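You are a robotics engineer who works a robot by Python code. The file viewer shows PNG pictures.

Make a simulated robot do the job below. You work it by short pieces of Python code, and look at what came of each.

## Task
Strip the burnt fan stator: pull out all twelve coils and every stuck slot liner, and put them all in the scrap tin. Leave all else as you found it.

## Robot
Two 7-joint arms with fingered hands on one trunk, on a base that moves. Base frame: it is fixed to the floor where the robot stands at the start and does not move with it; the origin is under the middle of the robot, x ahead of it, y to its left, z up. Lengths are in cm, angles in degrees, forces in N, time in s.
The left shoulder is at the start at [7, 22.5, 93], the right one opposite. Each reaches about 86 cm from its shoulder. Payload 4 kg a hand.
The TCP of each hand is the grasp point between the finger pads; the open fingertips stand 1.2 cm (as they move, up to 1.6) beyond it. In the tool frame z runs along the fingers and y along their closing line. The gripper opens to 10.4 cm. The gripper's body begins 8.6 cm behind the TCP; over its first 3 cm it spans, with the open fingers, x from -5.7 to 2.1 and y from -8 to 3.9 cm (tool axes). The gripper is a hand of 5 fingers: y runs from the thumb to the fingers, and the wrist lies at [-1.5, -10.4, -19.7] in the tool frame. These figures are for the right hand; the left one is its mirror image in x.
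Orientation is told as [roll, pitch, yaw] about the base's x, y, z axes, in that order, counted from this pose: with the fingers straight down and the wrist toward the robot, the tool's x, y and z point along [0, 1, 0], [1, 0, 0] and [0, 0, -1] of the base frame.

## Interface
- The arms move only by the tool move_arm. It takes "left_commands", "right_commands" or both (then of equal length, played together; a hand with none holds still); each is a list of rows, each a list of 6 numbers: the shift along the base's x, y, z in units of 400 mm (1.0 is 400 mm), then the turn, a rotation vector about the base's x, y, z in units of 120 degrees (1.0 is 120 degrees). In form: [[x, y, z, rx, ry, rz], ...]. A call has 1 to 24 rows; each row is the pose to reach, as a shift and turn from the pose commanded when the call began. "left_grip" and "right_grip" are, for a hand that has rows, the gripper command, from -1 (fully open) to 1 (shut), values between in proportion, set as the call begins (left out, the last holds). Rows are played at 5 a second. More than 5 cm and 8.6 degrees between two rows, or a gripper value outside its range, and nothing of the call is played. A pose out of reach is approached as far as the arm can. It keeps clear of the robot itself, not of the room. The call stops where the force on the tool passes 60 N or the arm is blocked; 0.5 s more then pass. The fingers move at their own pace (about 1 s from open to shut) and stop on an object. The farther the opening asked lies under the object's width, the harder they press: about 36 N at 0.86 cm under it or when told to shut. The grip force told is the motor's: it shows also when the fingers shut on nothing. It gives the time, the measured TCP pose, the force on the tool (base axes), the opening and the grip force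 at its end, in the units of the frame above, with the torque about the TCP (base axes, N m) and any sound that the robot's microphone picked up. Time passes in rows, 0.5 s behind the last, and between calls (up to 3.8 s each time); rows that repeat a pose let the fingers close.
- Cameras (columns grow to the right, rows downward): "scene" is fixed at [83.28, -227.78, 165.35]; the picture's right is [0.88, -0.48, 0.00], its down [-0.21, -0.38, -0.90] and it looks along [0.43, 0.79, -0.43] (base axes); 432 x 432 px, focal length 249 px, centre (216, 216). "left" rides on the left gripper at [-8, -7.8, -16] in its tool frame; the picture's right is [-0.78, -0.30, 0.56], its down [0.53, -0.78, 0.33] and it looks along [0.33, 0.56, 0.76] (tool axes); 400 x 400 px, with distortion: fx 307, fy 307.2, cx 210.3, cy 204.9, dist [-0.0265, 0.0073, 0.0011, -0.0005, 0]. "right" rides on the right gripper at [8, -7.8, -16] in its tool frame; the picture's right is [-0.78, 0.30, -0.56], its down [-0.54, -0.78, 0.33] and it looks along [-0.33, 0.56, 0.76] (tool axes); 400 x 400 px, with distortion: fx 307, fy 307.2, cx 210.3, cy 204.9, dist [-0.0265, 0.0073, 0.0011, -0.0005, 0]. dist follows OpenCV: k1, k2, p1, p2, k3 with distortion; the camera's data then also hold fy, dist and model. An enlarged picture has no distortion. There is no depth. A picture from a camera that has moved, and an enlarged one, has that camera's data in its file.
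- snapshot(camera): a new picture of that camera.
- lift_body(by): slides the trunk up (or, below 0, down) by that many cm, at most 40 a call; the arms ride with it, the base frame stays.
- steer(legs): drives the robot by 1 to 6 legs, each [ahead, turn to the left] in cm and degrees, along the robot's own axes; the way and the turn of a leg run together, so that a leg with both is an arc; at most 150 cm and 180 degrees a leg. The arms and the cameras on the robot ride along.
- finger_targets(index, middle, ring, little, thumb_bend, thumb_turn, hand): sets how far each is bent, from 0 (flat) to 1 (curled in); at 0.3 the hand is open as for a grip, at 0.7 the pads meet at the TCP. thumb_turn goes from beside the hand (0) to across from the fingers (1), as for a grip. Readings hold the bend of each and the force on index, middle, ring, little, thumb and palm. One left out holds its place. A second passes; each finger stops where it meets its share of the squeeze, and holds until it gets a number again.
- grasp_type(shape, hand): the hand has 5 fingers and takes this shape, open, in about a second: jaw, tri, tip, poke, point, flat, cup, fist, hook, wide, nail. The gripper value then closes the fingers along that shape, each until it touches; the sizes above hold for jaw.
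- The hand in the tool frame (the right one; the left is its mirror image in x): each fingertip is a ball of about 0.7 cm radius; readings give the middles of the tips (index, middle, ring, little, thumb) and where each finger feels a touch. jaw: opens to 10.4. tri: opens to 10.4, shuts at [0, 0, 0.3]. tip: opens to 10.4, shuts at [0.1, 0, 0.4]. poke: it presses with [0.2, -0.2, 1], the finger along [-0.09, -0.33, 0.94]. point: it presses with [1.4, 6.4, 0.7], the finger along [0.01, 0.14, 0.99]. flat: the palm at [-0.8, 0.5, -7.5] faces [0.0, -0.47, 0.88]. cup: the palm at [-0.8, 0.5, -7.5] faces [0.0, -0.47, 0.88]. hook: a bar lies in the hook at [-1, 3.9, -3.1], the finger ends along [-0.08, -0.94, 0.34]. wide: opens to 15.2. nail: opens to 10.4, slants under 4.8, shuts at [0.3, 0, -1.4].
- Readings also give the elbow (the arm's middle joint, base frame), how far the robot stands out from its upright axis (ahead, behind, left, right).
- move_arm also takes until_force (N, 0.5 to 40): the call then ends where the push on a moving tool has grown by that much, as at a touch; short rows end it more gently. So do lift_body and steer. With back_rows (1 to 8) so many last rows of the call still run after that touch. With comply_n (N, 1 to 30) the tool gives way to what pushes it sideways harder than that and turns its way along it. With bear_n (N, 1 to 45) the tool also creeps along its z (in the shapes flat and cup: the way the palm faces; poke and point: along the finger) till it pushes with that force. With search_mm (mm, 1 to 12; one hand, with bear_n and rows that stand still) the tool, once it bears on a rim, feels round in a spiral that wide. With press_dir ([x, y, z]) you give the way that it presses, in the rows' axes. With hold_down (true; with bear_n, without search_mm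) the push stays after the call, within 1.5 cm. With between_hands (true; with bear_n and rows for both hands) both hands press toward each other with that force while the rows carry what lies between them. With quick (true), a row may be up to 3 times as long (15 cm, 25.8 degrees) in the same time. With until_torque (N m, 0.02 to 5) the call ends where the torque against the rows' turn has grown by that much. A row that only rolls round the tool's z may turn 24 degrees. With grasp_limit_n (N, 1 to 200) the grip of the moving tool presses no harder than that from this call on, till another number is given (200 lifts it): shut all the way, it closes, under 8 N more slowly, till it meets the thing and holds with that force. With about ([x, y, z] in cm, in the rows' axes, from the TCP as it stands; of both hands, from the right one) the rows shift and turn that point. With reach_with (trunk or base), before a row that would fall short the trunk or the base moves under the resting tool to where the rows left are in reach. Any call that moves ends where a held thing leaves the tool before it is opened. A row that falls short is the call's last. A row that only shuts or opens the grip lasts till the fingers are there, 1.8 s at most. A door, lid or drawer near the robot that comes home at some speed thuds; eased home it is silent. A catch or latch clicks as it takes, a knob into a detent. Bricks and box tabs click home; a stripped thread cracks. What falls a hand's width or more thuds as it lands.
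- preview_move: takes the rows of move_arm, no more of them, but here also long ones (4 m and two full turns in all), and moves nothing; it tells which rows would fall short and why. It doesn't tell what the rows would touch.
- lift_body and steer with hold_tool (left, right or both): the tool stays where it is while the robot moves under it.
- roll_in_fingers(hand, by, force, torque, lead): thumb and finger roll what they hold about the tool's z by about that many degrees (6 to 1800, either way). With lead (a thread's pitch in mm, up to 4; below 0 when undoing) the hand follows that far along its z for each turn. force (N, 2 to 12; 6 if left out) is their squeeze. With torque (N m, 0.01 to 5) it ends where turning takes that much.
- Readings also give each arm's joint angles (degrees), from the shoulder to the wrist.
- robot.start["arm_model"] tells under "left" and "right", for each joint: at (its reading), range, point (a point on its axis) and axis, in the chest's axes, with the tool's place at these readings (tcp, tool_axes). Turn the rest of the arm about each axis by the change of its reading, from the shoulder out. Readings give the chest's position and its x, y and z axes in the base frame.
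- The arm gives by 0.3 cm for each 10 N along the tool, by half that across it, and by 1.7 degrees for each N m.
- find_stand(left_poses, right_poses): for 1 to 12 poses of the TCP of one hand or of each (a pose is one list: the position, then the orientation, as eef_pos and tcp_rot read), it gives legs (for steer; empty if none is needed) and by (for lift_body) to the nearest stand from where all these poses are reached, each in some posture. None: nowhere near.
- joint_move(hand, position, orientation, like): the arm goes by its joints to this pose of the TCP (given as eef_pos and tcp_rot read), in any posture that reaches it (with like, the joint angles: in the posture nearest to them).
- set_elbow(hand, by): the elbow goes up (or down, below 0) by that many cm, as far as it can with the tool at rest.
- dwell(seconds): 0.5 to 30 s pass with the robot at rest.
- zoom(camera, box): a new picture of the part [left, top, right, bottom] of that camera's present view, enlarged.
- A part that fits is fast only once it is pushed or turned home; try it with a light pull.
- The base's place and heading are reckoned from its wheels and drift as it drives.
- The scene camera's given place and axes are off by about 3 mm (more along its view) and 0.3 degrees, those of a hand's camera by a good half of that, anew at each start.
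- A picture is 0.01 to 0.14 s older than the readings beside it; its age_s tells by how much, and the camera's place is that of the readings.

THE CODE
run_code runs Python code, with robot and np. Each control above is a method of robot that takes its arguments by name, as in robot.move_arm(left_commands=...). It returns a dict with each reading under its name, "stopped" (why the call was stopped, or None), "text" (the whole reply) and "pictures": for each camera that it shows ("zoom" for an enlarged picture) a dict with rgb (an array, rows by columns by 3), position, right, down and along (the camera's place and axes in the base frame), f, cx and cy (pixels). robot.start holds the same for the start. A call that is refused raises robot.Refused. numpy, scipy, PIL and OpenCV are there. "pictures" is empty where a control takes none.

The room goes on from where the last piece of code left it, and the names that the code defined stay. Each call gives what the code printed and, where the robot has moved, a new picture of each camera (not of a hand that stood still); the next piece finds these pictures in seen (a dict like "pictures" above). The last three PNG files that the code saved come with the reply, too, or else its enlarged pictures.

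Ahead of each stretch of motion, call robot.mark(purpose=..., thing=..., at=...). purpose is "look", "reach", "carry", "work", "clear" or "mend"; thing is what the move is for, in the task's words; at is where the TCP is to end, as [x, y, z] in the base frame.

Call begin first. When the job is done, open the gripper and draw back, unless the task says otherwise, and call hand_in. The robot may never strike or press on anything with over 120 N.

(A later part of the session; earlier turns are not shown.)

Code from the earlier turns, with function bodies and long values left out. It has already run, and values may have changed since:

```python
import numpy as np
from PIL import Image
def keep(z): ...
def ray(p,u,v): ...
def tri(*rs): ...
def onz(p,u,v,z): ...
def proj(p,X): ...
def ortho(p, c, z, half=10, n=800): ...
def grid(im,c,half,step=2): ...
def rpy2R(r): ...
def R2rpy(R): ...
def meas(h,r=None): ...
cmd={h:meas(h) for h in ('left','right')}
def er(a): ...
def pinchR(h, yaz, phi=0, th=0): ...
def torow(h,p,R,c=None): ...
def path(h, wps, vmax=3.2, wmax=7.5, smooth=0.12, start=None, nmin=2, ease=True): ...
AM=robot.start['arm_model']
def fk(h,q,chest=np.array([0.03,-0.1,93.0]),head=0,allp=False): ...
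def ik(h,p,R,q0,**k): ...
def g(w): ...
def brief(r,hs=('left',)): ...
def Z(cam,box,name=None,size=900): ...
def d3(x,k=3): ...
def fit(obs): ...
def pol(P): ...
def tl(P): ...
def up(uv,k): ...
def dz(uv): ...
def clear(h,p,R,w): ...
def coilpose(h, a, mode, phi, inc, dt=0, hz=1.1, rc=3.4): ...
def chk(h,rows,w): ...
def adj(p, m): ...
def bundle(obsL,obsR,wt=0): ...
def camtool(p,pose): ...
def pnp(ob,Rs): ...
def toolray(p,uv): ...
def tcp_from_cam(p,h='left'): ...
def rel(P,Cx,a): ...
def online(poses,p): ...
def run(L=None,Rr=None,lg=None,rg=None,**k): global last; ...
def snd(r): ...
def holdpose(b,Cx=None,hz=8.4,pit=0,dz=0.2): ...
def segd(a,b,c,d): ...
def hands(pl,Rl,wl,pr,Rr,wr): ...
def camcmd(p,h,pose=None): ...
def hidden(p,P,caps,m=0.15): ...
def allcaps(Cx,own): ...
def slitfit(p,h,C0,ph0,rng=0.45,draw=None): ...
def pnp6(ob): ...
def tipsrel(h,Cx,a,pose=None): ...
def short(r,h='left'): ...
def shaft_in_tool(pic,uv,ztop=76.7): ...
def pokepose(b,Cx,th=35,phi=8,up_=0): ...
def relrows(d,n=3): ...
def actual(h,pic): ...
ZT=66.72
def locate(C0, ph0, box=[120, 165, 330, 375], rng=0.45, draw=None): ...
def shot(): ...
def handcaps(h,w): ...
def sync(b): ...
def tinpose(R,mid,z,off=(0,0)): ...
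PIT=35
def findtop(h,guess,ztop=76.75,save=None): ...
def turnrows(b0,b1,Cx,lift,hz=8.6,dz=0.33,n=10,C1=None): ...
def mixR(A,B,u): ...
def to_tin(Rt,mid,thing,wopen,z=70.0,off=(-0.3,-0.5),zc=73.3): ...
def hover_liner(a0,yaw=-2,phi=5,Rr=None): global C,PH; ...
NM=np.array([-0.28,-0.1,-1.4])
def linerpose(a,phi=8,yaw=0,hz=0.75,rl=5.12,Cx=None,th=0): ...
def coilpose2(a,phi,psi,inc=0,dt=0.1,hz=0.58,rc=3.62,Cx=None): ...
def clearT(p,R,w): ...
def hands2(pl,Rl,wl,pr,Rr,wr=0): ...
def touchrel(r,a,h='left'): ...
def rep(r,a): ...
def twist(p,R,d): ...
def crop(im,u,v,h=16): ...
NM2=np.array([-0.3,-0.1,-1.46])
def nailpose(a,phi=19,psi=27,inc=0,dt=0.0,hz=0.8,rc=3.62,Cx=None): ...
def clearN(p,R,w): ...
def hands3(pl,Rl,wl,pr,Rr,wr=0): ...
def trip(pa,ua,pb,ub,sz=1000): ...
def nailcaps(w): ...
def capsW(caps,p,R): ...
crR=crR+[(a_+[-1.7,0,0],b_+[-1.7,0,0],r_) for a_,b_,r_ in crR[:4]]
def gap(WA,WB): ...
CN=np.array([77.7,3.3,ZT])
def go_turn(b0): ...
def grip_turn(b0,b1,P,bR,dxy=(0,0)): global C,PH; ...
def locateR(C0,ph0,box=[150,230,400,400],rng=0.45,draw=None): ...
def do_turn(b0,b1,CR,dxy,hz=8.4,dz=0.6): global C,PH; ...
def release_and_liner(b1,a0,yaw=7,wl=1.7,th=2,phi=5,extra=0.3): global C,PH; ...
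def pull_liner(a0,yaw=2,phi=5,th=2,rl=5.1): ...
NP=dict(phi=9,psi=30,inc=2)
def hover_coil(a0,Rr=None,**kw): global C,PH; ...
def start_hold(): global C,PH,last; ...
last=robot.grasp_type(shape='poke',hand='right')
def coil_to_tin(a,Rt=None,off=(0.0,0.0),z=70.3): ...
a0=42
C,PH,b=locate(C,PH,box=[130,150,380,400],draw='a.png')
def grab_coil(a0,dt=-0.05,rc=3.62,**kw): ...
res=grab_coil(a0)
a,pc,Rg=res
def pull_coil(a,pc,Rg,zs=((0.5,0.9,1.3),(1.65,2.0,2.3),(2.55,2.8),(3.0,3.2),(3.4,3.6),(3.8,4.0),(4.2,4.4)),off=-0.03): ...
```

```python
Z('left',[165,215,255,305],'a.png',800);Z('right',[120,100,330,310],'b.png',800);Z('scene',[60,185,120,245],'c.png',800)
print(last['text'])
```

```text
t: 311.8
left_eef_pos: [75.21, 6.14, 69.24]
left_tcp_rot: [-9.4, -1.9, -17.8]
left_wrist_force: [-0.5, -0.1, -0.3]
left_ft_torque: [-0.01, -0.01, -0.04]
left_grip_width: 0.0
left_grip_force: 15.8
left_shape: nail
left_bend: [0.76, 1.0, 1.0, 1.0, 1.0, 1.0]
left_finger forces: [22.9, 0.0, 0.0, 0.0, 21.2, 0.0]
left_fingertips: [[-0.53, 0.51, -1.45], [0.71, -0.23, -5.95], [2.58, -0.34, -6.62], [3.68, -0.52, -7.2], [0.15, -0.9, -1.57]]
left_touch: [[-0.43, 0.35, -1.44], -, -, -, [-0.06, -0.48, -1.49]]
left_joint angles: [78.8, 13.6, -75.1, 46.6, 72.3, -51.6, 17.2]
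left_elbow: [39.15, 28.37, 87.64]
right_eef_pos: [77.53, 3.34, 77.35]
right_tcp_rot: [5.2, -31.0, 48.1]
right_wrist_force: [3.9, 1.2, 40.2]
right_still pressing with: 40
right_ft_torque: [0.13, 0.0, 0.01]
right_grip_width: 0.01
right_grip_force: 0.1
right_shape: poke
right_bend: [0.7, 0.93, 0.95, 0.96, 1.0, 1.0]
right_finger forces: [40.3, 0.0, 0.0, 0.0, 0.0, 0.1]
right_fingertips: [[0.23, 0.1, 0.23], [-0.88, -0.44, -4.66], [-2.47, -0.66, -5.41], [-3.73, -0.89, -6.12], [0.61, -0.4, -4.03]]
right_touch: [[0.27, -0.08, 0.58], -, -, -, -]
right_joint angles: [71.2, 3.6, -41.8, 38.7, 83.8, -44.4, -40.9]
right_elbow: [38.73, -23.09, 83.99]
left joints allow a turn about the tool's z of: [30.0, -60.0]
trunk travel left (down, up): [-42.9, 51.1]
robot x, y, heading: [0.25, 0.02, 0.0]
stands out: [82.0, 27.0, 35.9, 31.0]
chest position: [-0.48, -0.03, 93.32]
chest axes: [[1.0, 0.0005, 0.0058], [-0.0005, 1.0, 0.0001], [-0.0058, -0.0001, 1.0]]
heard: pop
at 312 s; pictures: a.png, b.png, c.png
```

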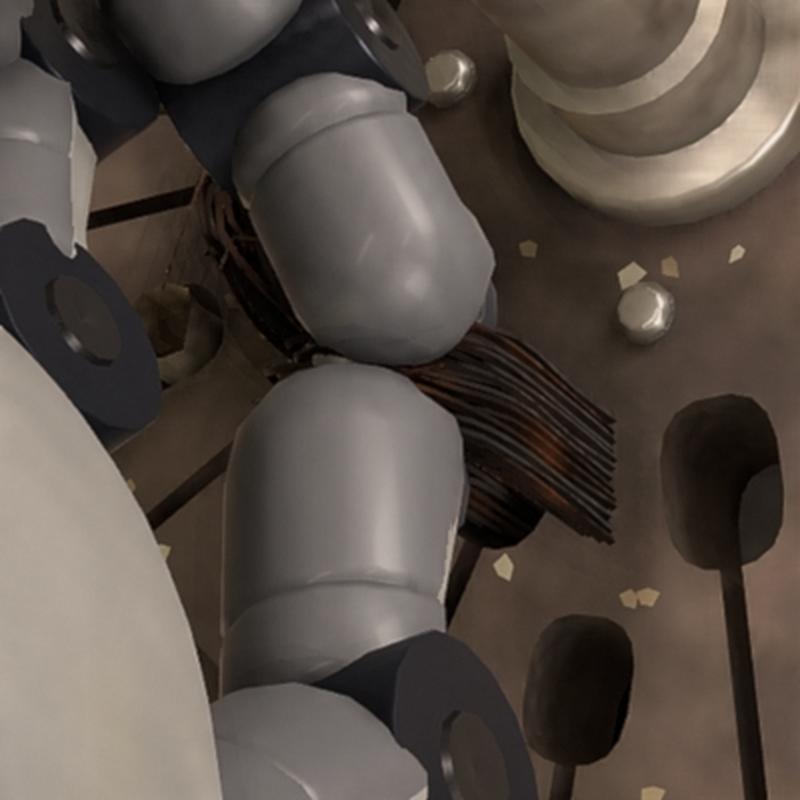

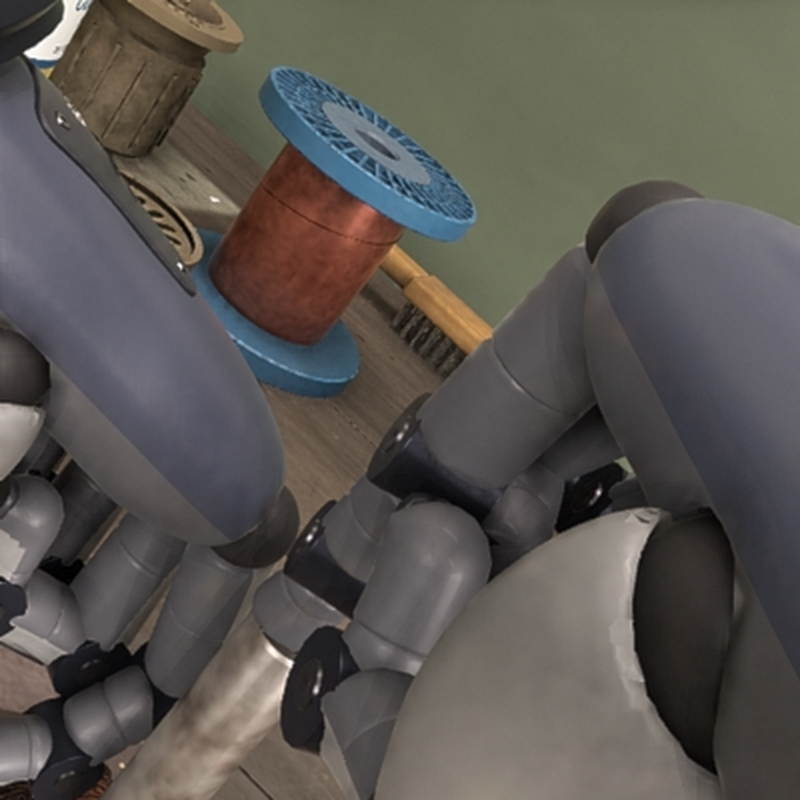

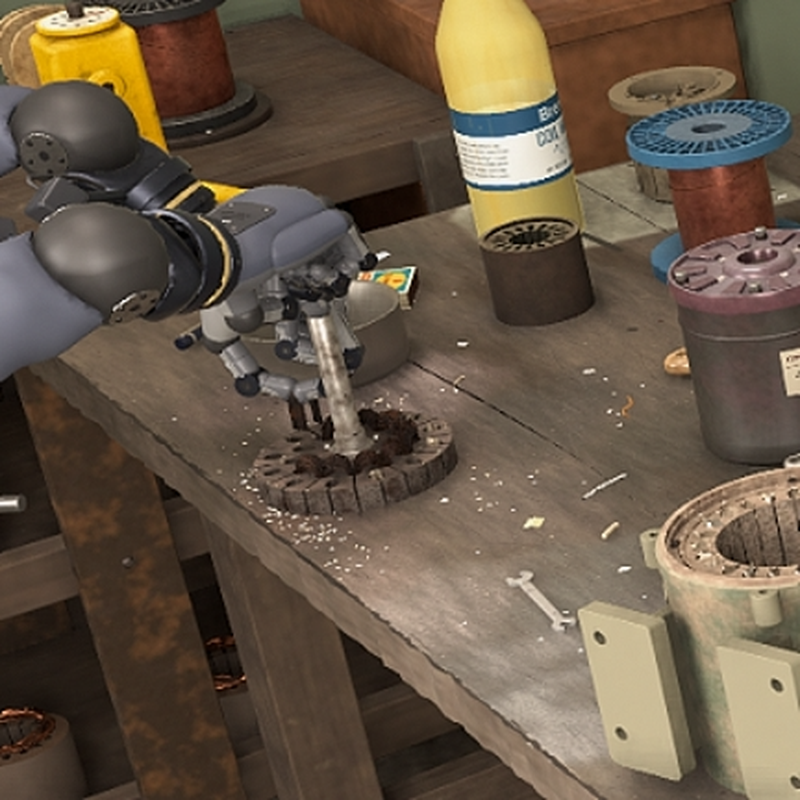

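```python
def coil_to_tin(a,Rt=None,off=(0.0,0.0),z=70.3,wopen=3.8):
    p0,Ra=cmd['left'];Rt=pinchR('left',8,10,0) if Rt is None else Rt
    pt=tinpose(Rt,NM2,z,off)
    robot.mark(purpose='carry',thing='coil to the scrap tin',at=list(pt))
    zt=max(p0[2]+0.4,69.9)
    s0=p0+0.35*er(a-10);s0[2]=zt
    p1=p0+1.3*er(a-25);p1[2]=zt+0.4;p2=p0+3.6*er(a-40);p2[2]=max(zt+1.0,70.9)
    rows=[(s0,Ra)]+path('left',[(p1,Ra),(p2,Ra),(np.array([(p2[0]+pt[0])/2-0.3,15.0,72.0]),mixR(Ra,Rt,0.6)),(pt+[0,-1.8,3.0],Rt),(pt,Rt)],vmax=2.6,smooth=0.08,start=(s0,Ra))
    WB=capsW(crR,*meas('right'));cl=[gap(capsW(nailcaps(0.3),p,R),WB)[0] for p,R in rows]
    print(len(rows),cl[:5],[round(float(clearN(p,R,0.3)[0].min()),2) for p,R in rows[:4]],[(round(float(p[1]),1),round(float(p[2]+1.46-3.3),1)) for p,R in rows])
    r=run(L=rows);short(r)
    if r['stopped'] or r['left_finger forces'][0]<2: print('LOST?');return False
    Z('left',[110,150,330,370],'b.png',700)
    robot.mark(purpose='clear',thing='let the coil go',at=list(pt+[0,0,0.7]))
    r=run(L=[(pt,Rt),(pt+[0,0,0.2],Rt),(pt+[0,0,0.5],Rt),(pt+[0,0,0.7],Rt)],lg=g(wopen));short(r)
    Z('left',[110,150,330,370],'a.png',700)
    return True
coil_to_tin(a,off=(0.3,-1.0))
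```

```text
10 [0.3, 1.3, 3.5, 6.1, 8.5] [0.47, 1.46, 3.75, 6.62] [(6.4, 68.1), (7.5, 68.5), (9.8, 69.1), (12.1, 69.6), (14.5, 70.0), (16.8, 70.1), (19.2, 70.0), (21.1, 69.2), (22.1, 67.7), (22.5, 67.0)]
314.3 None z [77.14, 22.75, 68.72] F [-0.2, -0.5, -0.2] w 0.0 tips [-0.41, 0.48, -1.41] [0.08, -0.92, -1.68] ff 24.0 21.7 touch [[-0.31, 0.29, -1.21], [-0.09, -0.5, -1.43]] | R [3.2, 3.1, 40.1] [77.57, 3.37, 77.35]
316.4 None z [77.42, 22.6, 69.58] F [0.1, 0.0, 0.2] w 3.97 tips [-0.13, 2.56, -1.29] [-0.06, -2.67, -1.56] ff 1.0 0.0 touch [[-0.16, 2.23, -0.53]] | R [-2.5, 2.4, 39.1] [77.38, 3.5, 77.26]
at 317 s; pictures: scene, left, b.png, a.png
```

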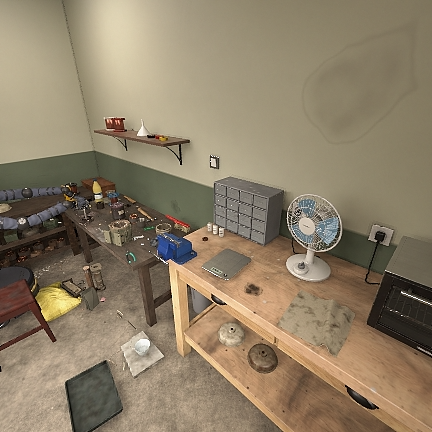

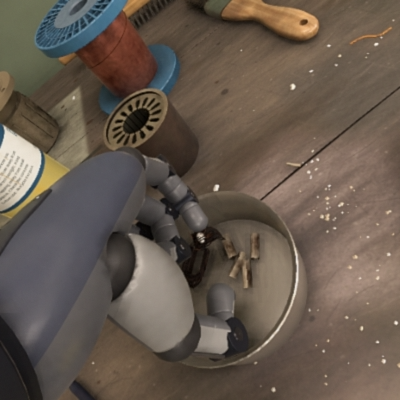

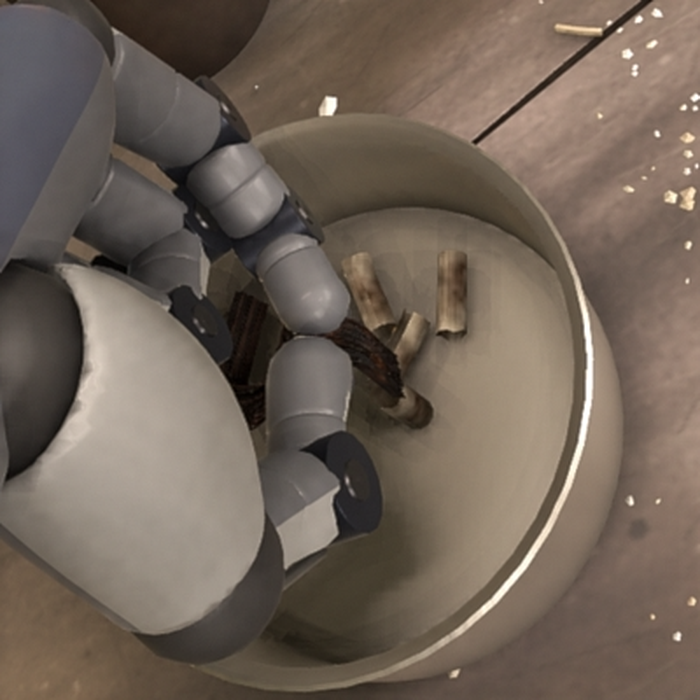

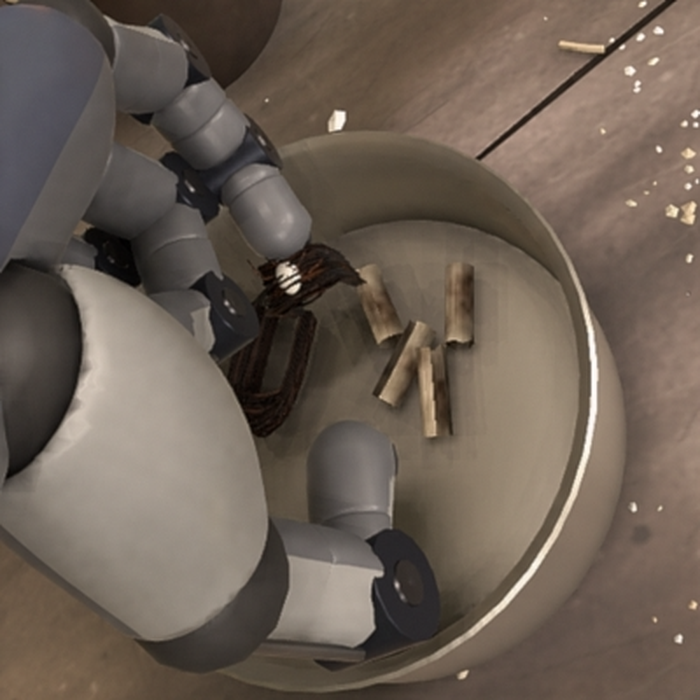

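```python
Z('left',[160,200,260,300],'a.png',800);Z('scene',[70,200,105,235],'c.png',800);
```

```text
at 317 s; pictures: a.png, c.png
```

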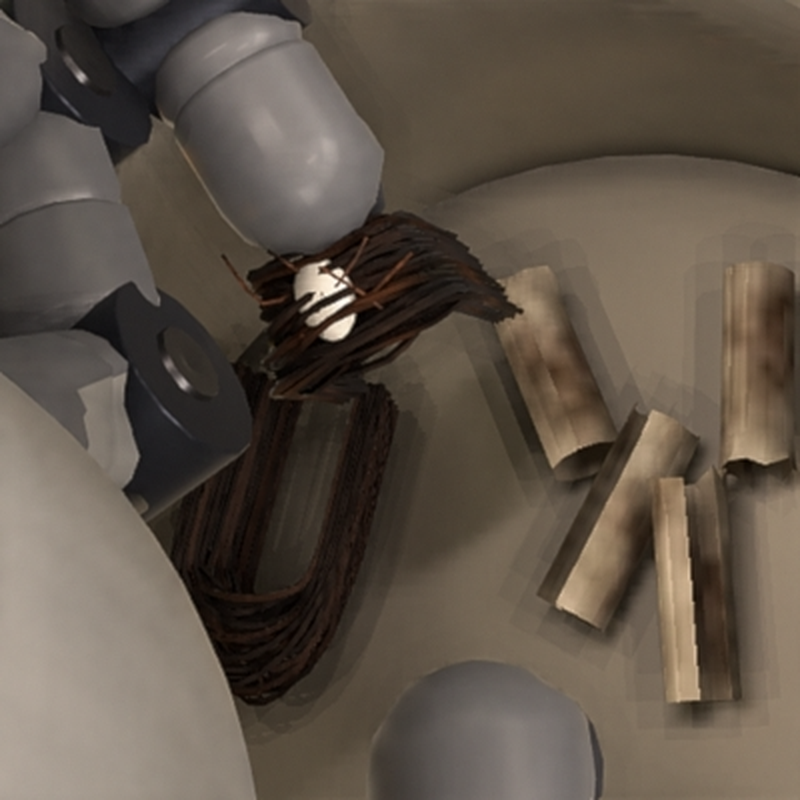

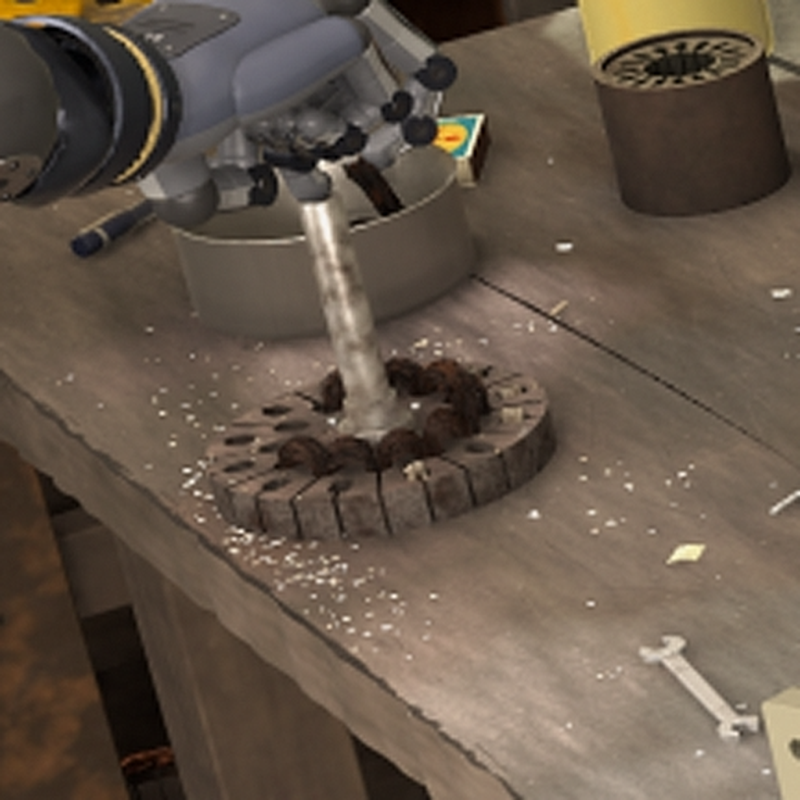

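```python
p0,Ra=cmd['left']
r=run(L=[(p0+np.array([-0.7,0.1,1.2])*s,Ra) for s in (0.4,0.8,1,1)],lg=g(5.6));short(r)
Z('left',[110,150,330,370],'a.png',700);
```

```text
318.3 None z [76.59, 22.79, 70.41] F [-0.5, 0.0, -0.4] w 5.66 tips [-0.01, 3.5, -0.73] [0.01, -3.59, -0.86] ff 0.0 0.0 touch [] | R [-1.7, 2.7, 39.2] [77.27, 3.46, 77.34]
at 318 s; pictures: scene, left, a.png
```

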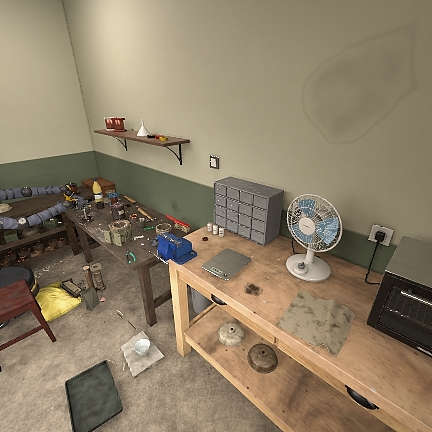

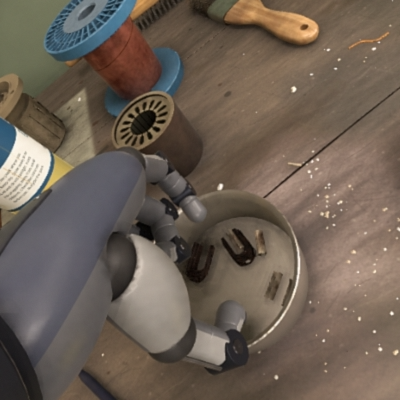

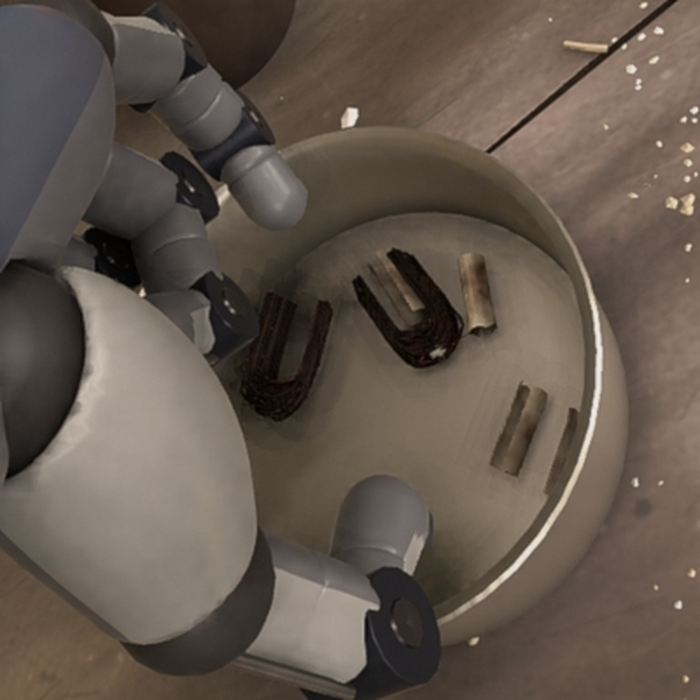

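```python
def approach_turn(b0):
    global last
    ph,Rh,pre,pw,rowsR=go_turn(b0)
    r=run(Rr=rowsR);short(r,'right')
    assert not r['stopped']
    cmd['right']=(meas('right')[0],Rh)
    r=last=robot.grasp_type(shape='tri',hand='right');short(r,'right')
    r=run(Rr=path('right',[(pw,Rh),(pre,Rh)],vmax=1.6),rg=g(3.1));short(r,'right')
    P,bR=findtop('right',C,save='a.png')
    print(P[:2]-C[:2])
    return P,bR
print(PIT,CN)
P,bR=approach_turn(204)
```

```text
35 [77.7   3.3  66.72]
322.1 None z [73.83, 0.86, 78.81] F [1.1, -0.2, 0.1] w 0.01 tips [0.19, 0.12, 0.42] [0.61, -0.4, -4.03] ff 0.0 0.1 touch [] | R [1.1, -0.2, 0.1] [73.83, 0.86, 78.81]
323.0 None z [74.06, 0.81, 78.8] F [0.1, 0.5, -0.9] w 9.33 tips [0.67, 5.28, 0.54] [0.06, -5.56, 0.22] ff 0.0 0.0 touch [] | R [0.1, 0.5, -0.9] [74.06, 0.81, 78.8]
324.6 None z [76.43, 2.49, 75.58] F [-0.1, 0.2, 0.1] w 3.32 tips [0.92, 2.29, 0.4] [0.03, -2.51, 0.33] ff 0.0 0.0 touch [] | R [-0.1, 0.2, 0.1] [76.43, 2.49, 75.58]
top [77.58  3.39 76.75] score 62 bias [ 0.38 -0.19 -0.06]
[-0.04537815  0.04537815]
at 325 s; pictures: scene, right, left, a.png
```

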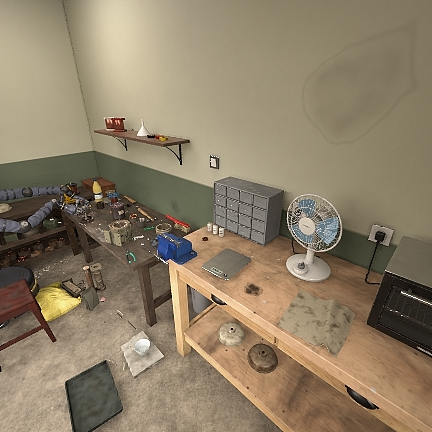

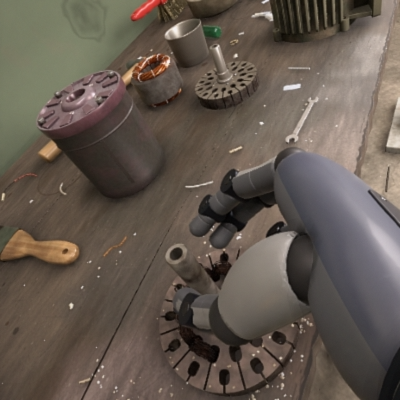

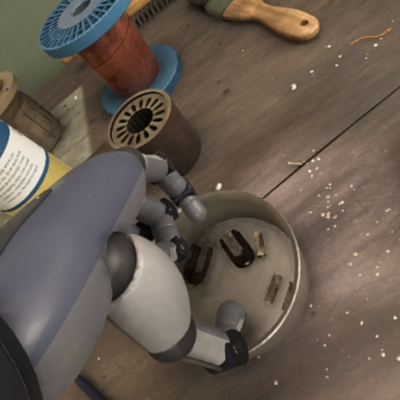

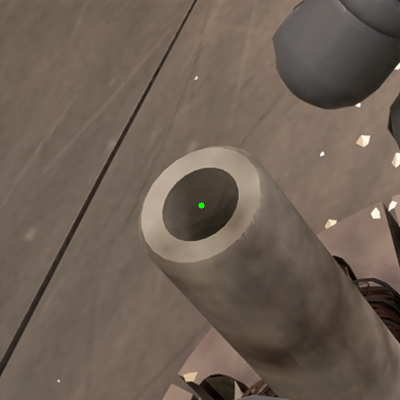

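```python
def grip_shaft(b0,P,bR):
    cmd['right']=(cmd['right'][0]+bR,cmd['right'][1])
    CR=np.array([P[0],P[1],66.72])
    ph,Rh=holdpose(b0,CR,pit=PIT,hz=8.4,dz=0.6)
    r=run(Rr=path('right',[(ph,Rh)],vmax=0.8));short(r,'right')
    r=run(Rr=[(ph,Rh)]*4,rg=1,grasp_limit_n=33);short(r,'right');print(r['right_finger forces'],r['right_grip_force'])
    return CR
CR=grip_shaft(204,P,bR)
```

```text
325.7 None z [77.09, 3.17, 75.31] F [-0.2, -0.3, 0.5] w 2.93 tips [0.83, 2.25, 0.39] [0.03, -2.29, 0.33] ff 0.0 0.1 touch [] | R [-0.2, -0.3, 0.5] [77.09, 3.17, 75.31]
327.6 None z [77.11, 3.15, 75.41] F [-0.6, -1.5, 0.6] w 0.37 tips [1.1, 0.98, 0.42] [-0.05, -1.14, 0.19] ff 16.1 30.0 touch [[0.98, 0.59, 0.4], [-0.68, 0.76, 1.03], [0.12, -0.85, 0.27]] | R [-0.6, -1.5, 0.6] [77.11, 3.15, 75.41]
[16.1, 17.4, 0.0, 0.0, 30.0, 0.0] 33.3
at 328 s; pictures: scene, right
```

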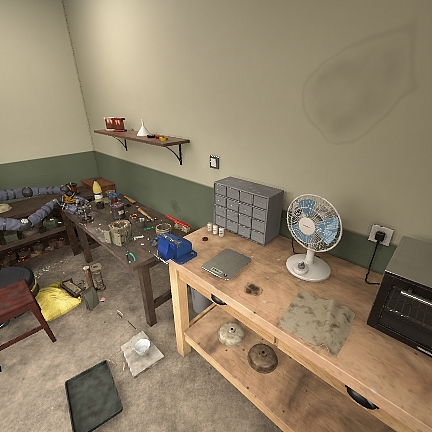

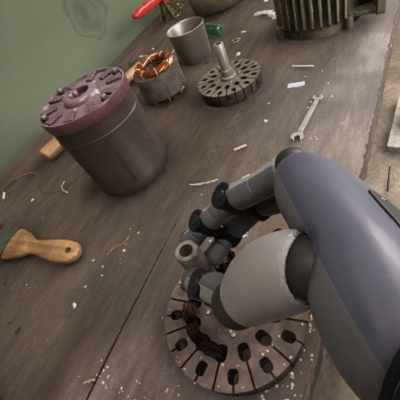

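```python
PH0=PH
ok=do_turn(204,264,CR,np.array([0.1,-0.1]));print(ok,PH,C)
pic=robot.snapshot(camera='right')['pictures']['right']
Image.fromarray(ortho(pic,C,66.72,8,800)).save('a.png')
```

```text
329.0 None z [77.18, 3.16, 76.82] F [0.4, 0.5, -15.6] w 0.4 tips [0.76, 1.04, 0.39] [-0.27, -1.13, 0.2] ff 18.0 33.0 touch [[0.68, 0.67, 0.33], [-0.71, 0.69, 0.88], [-0.19, -0.64, 0.27]] | R [0.4, 0.5, -15.6] [77.18, 3.16, 76.82]
[18.0, 19.4, 0.1, 0.0, 33.0, 0.1] 36.2
332.2 None z [77.66, 2.92, 75.52] F [1.0, 1.7, -1.6] w 0.36 tips [0.94, 1.0, 0.51] [-0.08, -1.14, 0.17] ff 20.2 35.3 touch [[0.82, 0.68, 0.31], [-0.51, 0.79, 1.06], [-0.01, -0.75, 0.42]] | R [1.0, 1.7, -1.6] [77.66, 2.92, 75.52]
[20.2, 18.7, 0.1, 0.0, 35.3, 0.0]
True 147.7264099778194 [77.72640453  3.24765077 66.72      ]
at 332 s; pictures: scene, right, a.png
```

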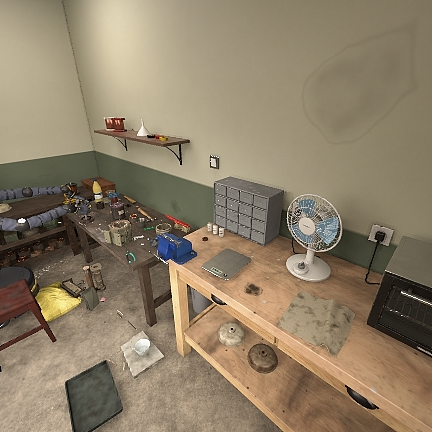

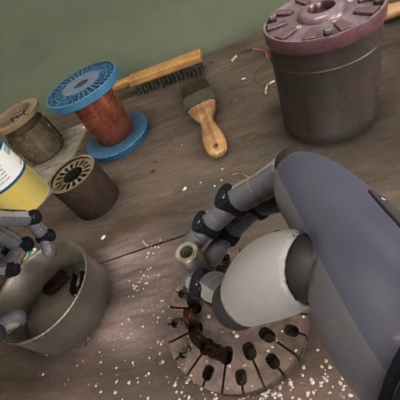

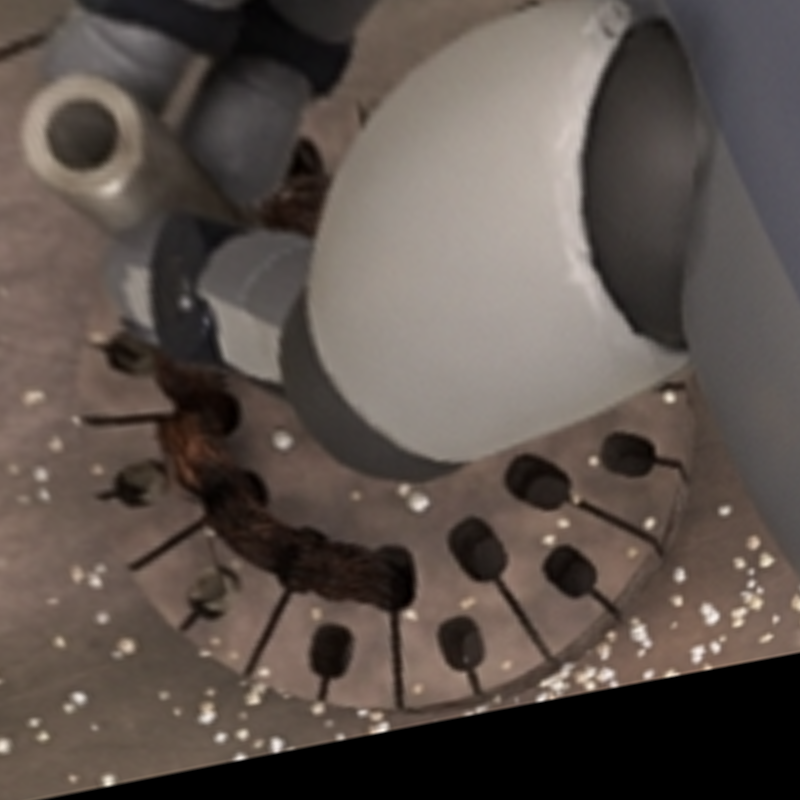

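```python
pic=Z('right',[150,260,320,400]);pa=actual('right',pic)
f=slitfit(camcmd(pic,'right',pa),'right',np.array([C[0],C[1]+0.2,ZT]),154.5,rng=0.45,draw='a.png');print(f,pa[0]-cmd['right'][0])
```

```text
fit [ 77.59   3.61 156.37] n 14 inl 14 sd [0.02 0.04 0.35]
(array([77.59018152,  3.60988632, 66.72      ]), np.float64(156.370938516889)) [0.02070004 0.12642968 0.50864768]
at 332 s; pictures: a.png
```

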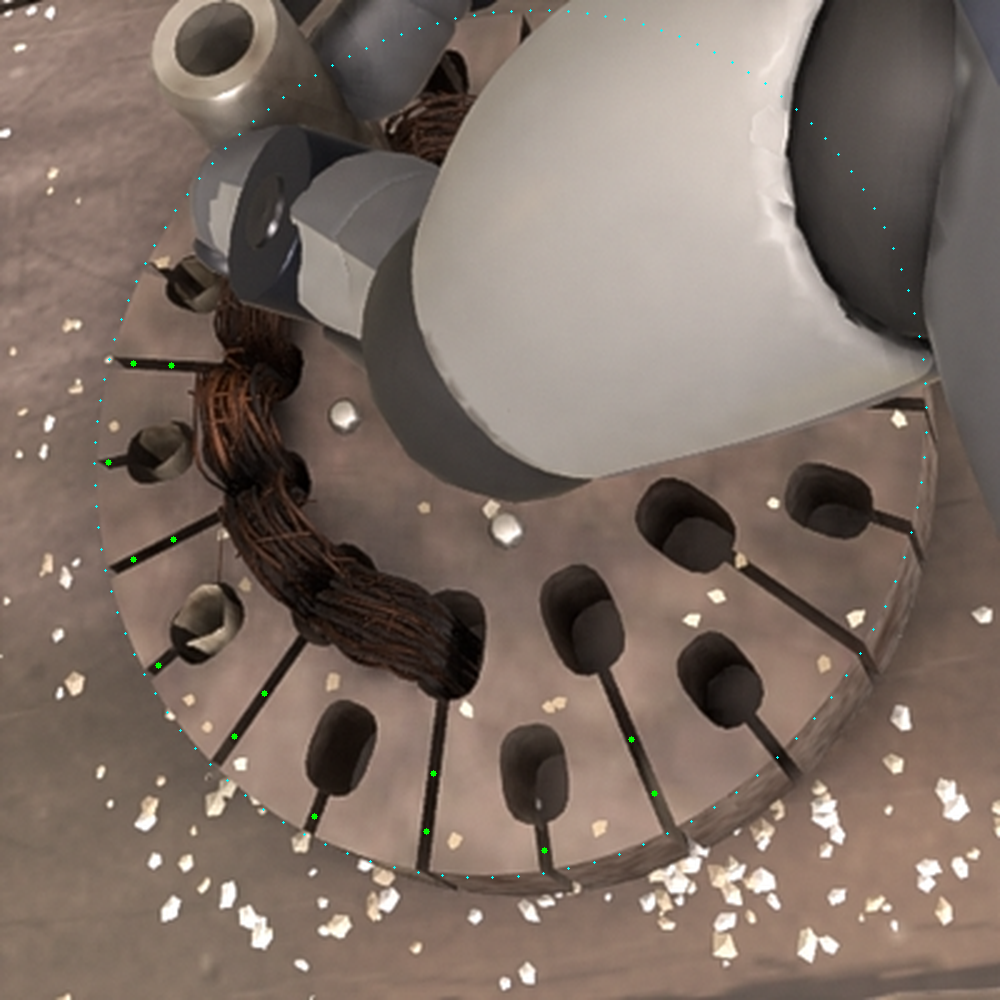

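```python
C=f[0].copy();PH=f[1]
for k in ('left','right'): print(k,[j['range'] for j in robot.start['arm_model'][k]['joints']] if 'joints' in robot.start['arm_model'][k] else robot.start['arm_model'][k].keys())
for b in (228,234,240):
    pp,Rp_=pokepose(b,C,31,5)
    WB=capsW(crR,pp,Rp_)
    for a in (160,168.4):
        pg,Rg=nailpose(a,dt=-0.05,hz=0.68,rc=3.62,**NP)
        print(b,a,[gap(capsW(nailcaps(0.3),pg+[0,0,z],Rg),WB) for z in (0,2,3.2,4)])
```

```text
left dict_keys(['at', 'range', 'point', 'axis', 'slides', 'tcp', 'tool_axes'])
right dict_keys(['at', 'range', 'point', 'axis', 'slides', 'tcp', 'tool_axes'])
228 160 [(1.8, 20, 5), (0.8, 20, 5), (0.5, 22, 22), (0.4, 22, 22)]
228 168.4 [(0.2, 22, 20), (-0.2, 22, 21), (-0.4, 22, 21), (-0.4, 22, 21)]
234 160 [(1.9, 20, 5), (0.9, 20, 1), (0.5, 20, 1), (0.5, 22, 22)]
234 168.4 [(1.4, 22, 20), (0.8, 20, 5), (0.5, 22, 22), (0.4, 22, 22)]
240 160 [(1.9, 20, 5), (0.8, 20, 1), (0.5, 20, 1), (0.5, 20, 1)]
240 168.4 [(1.8, 20, 5), (0.9, 20, 5), (0.5, 22, 22), (0.4, 22, 22)]
at 332 s; pictures: none, as the robot has not moved
```

```python
print(AM['left']['range'],AM['right']['range'])
qR=np.array([71.2,3.6,-41.8,38.7,83.8,-44.4,-40.9]);qL=np.array([78.8,13.6,-75.1,46.6,72.3,-51.6,17.2])
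for b in (228,234,238,242):
    pp,Rp_=pokepose(b,C,31,5);q,e=ik('right',pp,Rp_,qR);print(b,q.round(0),round(e,2))
for a in (100,108.4,114,120,138.4,160,168.4):
    pg,Rg=nailpose(a,dt=-0.05,hz=0.68,rc=3.62,**NP);q,e=ik('left',pg,Rg,qL);q2,e2=ik('left',pg+[0,0,3.5],Rg,q);print(a,q.round(0),round(e,2),q2.round(0),round(e2,2))
for a in (108.4,138.4):
    pg,Rg=linerpose(a,5,7,hz=0.5,rl=5.1,th=2);q,e=ik('left',pg,Rg,qL);print('liner',a,q.round(0),round(e,2))
```

```text
[[-66.0, 170.0], [-23.0, 147.0], [-147.0, 147.0], [2.0, 144.0], [-164.0, 164.0], [-115.0, 115.0], [-172.0, 172.0]] [[-66.0, 170.0], [-23.0, 147.0], [-147.0, 147.0], [2.0, 144.0], [-164.0, 164.0], [-115.0, 115.0], [-172.0, 172.0]]
228 [ 71.   5. -43.  42.  82. -44. -38.] 0.0
234 [ 75.   1. -38.  30.  89. -51. -52.] 0.0
238 [ 80.  -3. -34.  15.  93. -56. -65.] 0.01
242 [ 83.  -5. -31.   7.  95. -58. -73.] 0.76
100 [ 81.  -1. -57.   7.  92. -60. -51.] 2.0 [ 84.  -1. -57.   7.  91. -63. -49.] 1.75
108.4 [ 81.  -1. -58.   7.  90. -57. -42.] 0.59 [ 84.  -1. -59.   7.  89. -61. -40.] 0.34
114 [ 78.   4. -63.  21.  87. -55. -27.] 0.01 [ 80.   6. -64.  25.  86. -58. -23.] 0.0
120 [ 76.  10. -68.  34.  82. -52. -11.] 0.0 [ 79.  11. -69.  36.  82. -55.  -8.] 0.0
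138.4 [ 77.  15. -78.  51.  64. -50.  30.] 0.0 [ 80.  16. -77.  53.  65. -53.  31.] 0.0
160 [ 76.  12. -79.  57.  45. -61.  65.] 0.0 [ 79.  13. -78.  59.  47. -64.  64.] 0.0
168.4 [ 77.  10. -80.  56.  41. -66.  75.] 0.0 [ 80.  10. -79.  58.  43. -69.  73.] 0.0
liner 108.4 [ 80.   8. -84.  47.  44. -68.  75.] 0.0
liner 138.4 [ 82.  -5. -90.  33.  45. -84. 100.] 0.0
at 332 s; pictures: none, as the robot has not moved
```

```python
release_and_liner(264,342,yaw=7)
C,PH,b=locate(C,PH,box=[130,130,400,400],draw='a.png');sync(b);print(C,PH)
```

```text
332.6 None z [77.64, 2.91, 75.5] F [1.2, 1.9, 1.0] w 0.36 tips [0.95, 1.1, 0.47] [-0.08, -1.14, 0.17] ff 20.8 35.5 touch [[0.84, 0.75, 0.28], [-0.44, 0.65, 0.97], [-0.04, -0.76, 0.34]] | R [1.2, 1.9, 1.0] [77.64, 2.91, 75.5]
334.9 None z [77.64, 2.95, 75.67] F [-0.2, 0.1, -0.7] w 3.44 tips [0.93, 2.32, 0.38] [-0.08, -2.47, 0.24] ff 0.0 0.0 touch [] | R [-0.2, 0.1, -0.7] [77.64, 2.95, 75.67]
12 12 1.7 2.9802322504411642
338.0 None z [73.97, 7.42, 67.61] F [-1.1, -0.2, -0.1] w 1.68 tips [-0.33, 1.64, -1.45] [-0.15, -1.59, -1.48] ff 0.1 0.0 touch [] | R [0.0, 0.2, -0.3] [76.33, -8.05, 82.51]
[75.9, 21.6, -51.6, 52.1, 95.2, -50.3, -34.3]
fit [ 77.76   3.58 155.82] n 21 inl 21 sd [0.01 0.01 0.08]
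bias [ 0.29  0.2  -0.51]
[77.76175875  3.58143124 66.72      ] 155.81754692843472
at 338 s; pictures: scene, right, left, a.png
```

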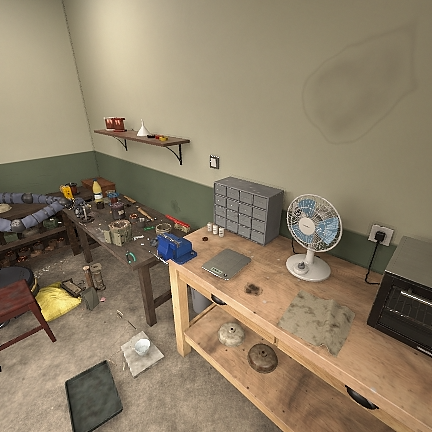

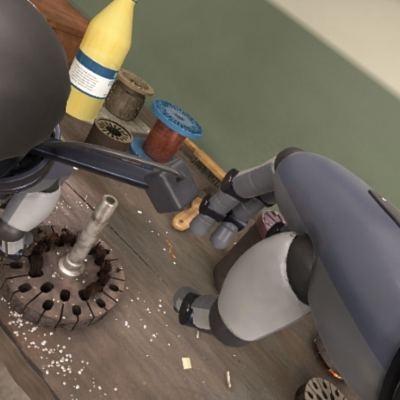

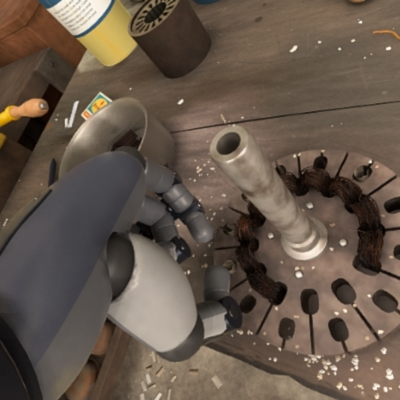

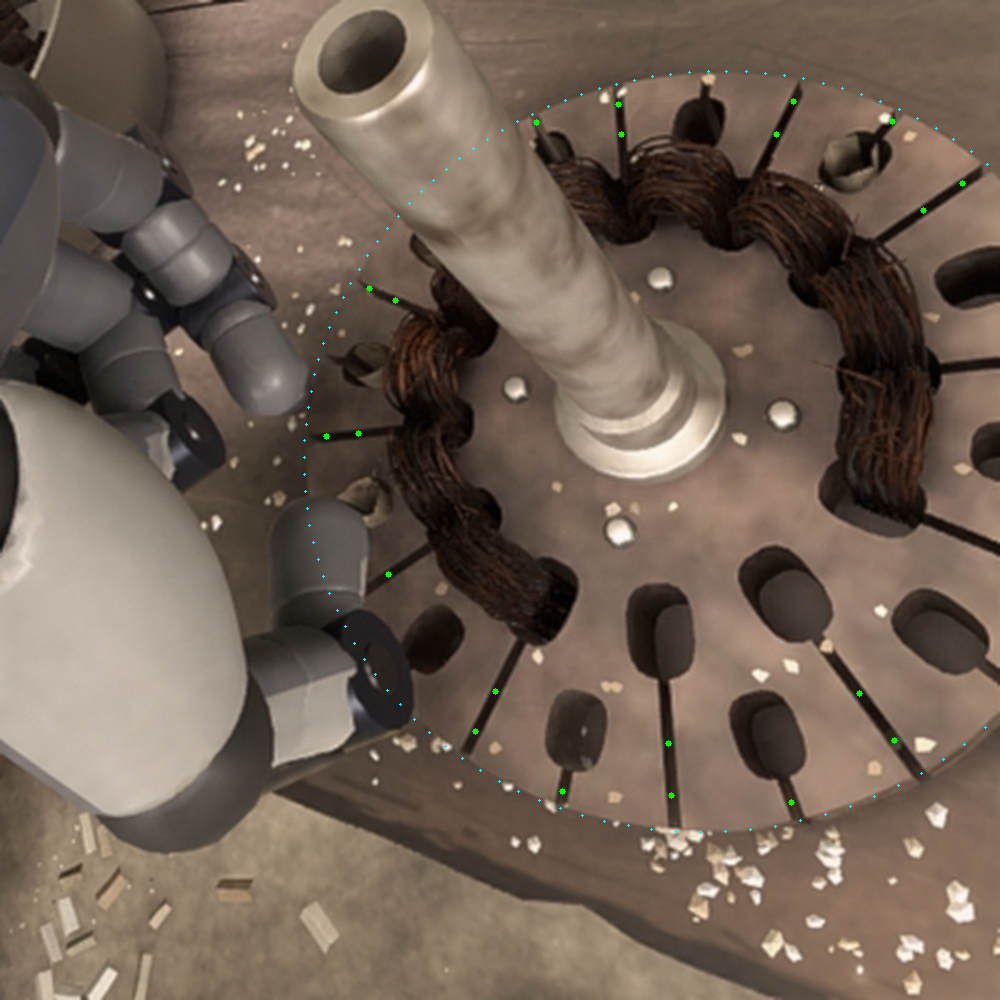

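```python
ok=pull_liner(342,yaw=7,phi=5,th=2);print(ok)
```

```text
339.2 None z [73.99, 7.03, 65.98] F [-1.8, -0.9, 4.4] w 1.71 tips [-0.33, 1.64, -1.45] [-0.2, -1.62, -1.64] ff 0.0 5.1 touch [[0.22, -1.76, -0.88]] | R [-0.1, -0.4, -0.8] [76.36, -8.0, 82.61]
340.5 None z [74.02, 7.14, 66.1] F [0.1, 0.7, 7.4] w 0.42 tips [-0.36, 0.7, -1.46] [-0.27, -1.1, -1.54] ff 5.2 6.1 touch [[-0.47, 0.27, -0.99], [-0.1, -0.79, -1.0]] | R [0.1, 0.3, -0.6] [76.36, -7.99, 82.61]
4.8
344.9 None z [73.94, 7.01, 69.75] F [0.8, -0.1, 0.3] w 0.0 tips [-0.41, 0.64, -1.34] [-0.24, -0.98, -1.43] ff 11.8 11.9 touch [[-0.26, 0.12, -0.69], [-0.34, -0.46, -0.68]] | R [-0.1, 0.8, -1.0] [76.36, -8.07, 82.52]
heard pop
11.9
True
at 345 s; pictures: scene, left, b.png, c.png
```

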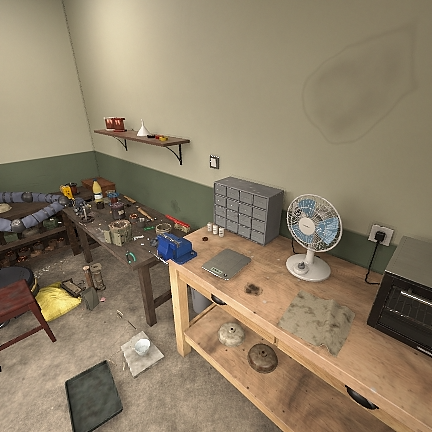

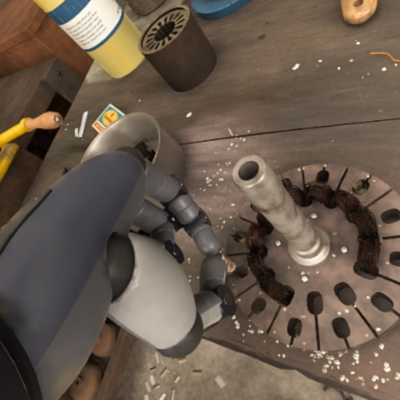

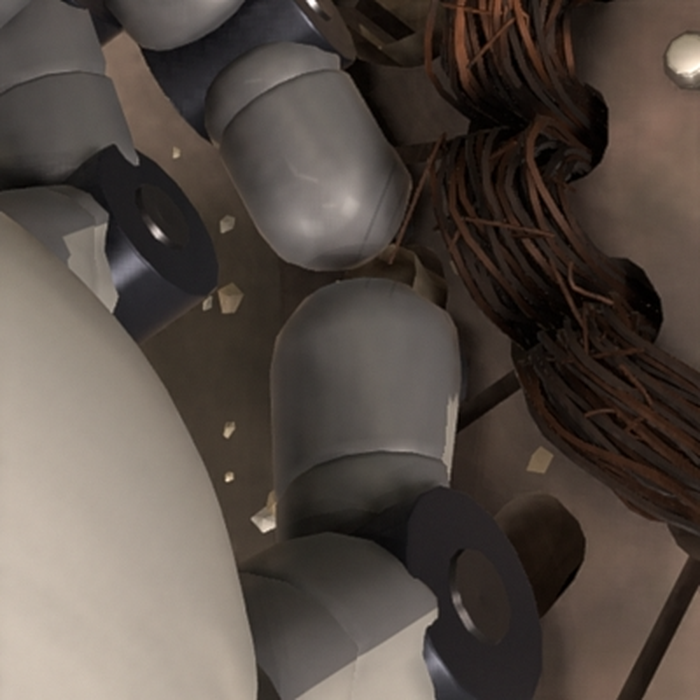

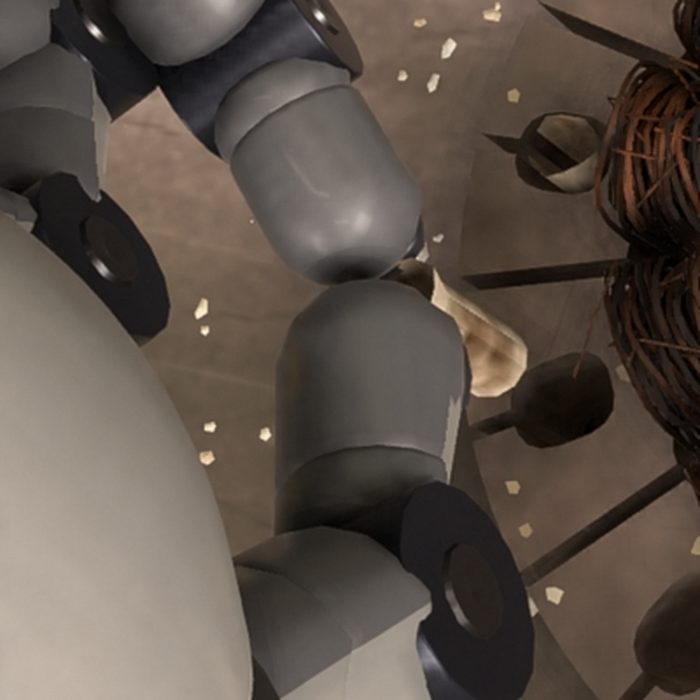

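```python
ok=to_tin(pinchR('left',15,12,0),NM,'slot liner',1.7,z=70.0,off=(-1.0,-1.2))
Z('left',[110,150,330,370],'b.png',700);
```

```text
347.9 None z [75.67, 22.33, 68.95] F [-0.1, -0.5, 0.0] w 0.0 tips [-0.41, 0.64, -1.34] [-0.23, -0.94, -1.45] ff 11.2 11.3 touch [[-0.41, 0.09, -0.72], [-0.25, -0.5, -0.7]] | R [0.4, 0.0, -0.3] [76.35, -8.07, 82.54]
349.6 None z [75.66, 22.3, 68.91] F [-0.4, 0.0, -0.1] w 1.73 tips [-0.38, 1.61, -1.36] [-0.34, -1.72, -1.48] ff 0.0 0.0 touch [] | R [0.1, -1.1, 0.1] [76.36, -8.06, 82.53]
at 350 s; pictures: scene, left, b.png
```

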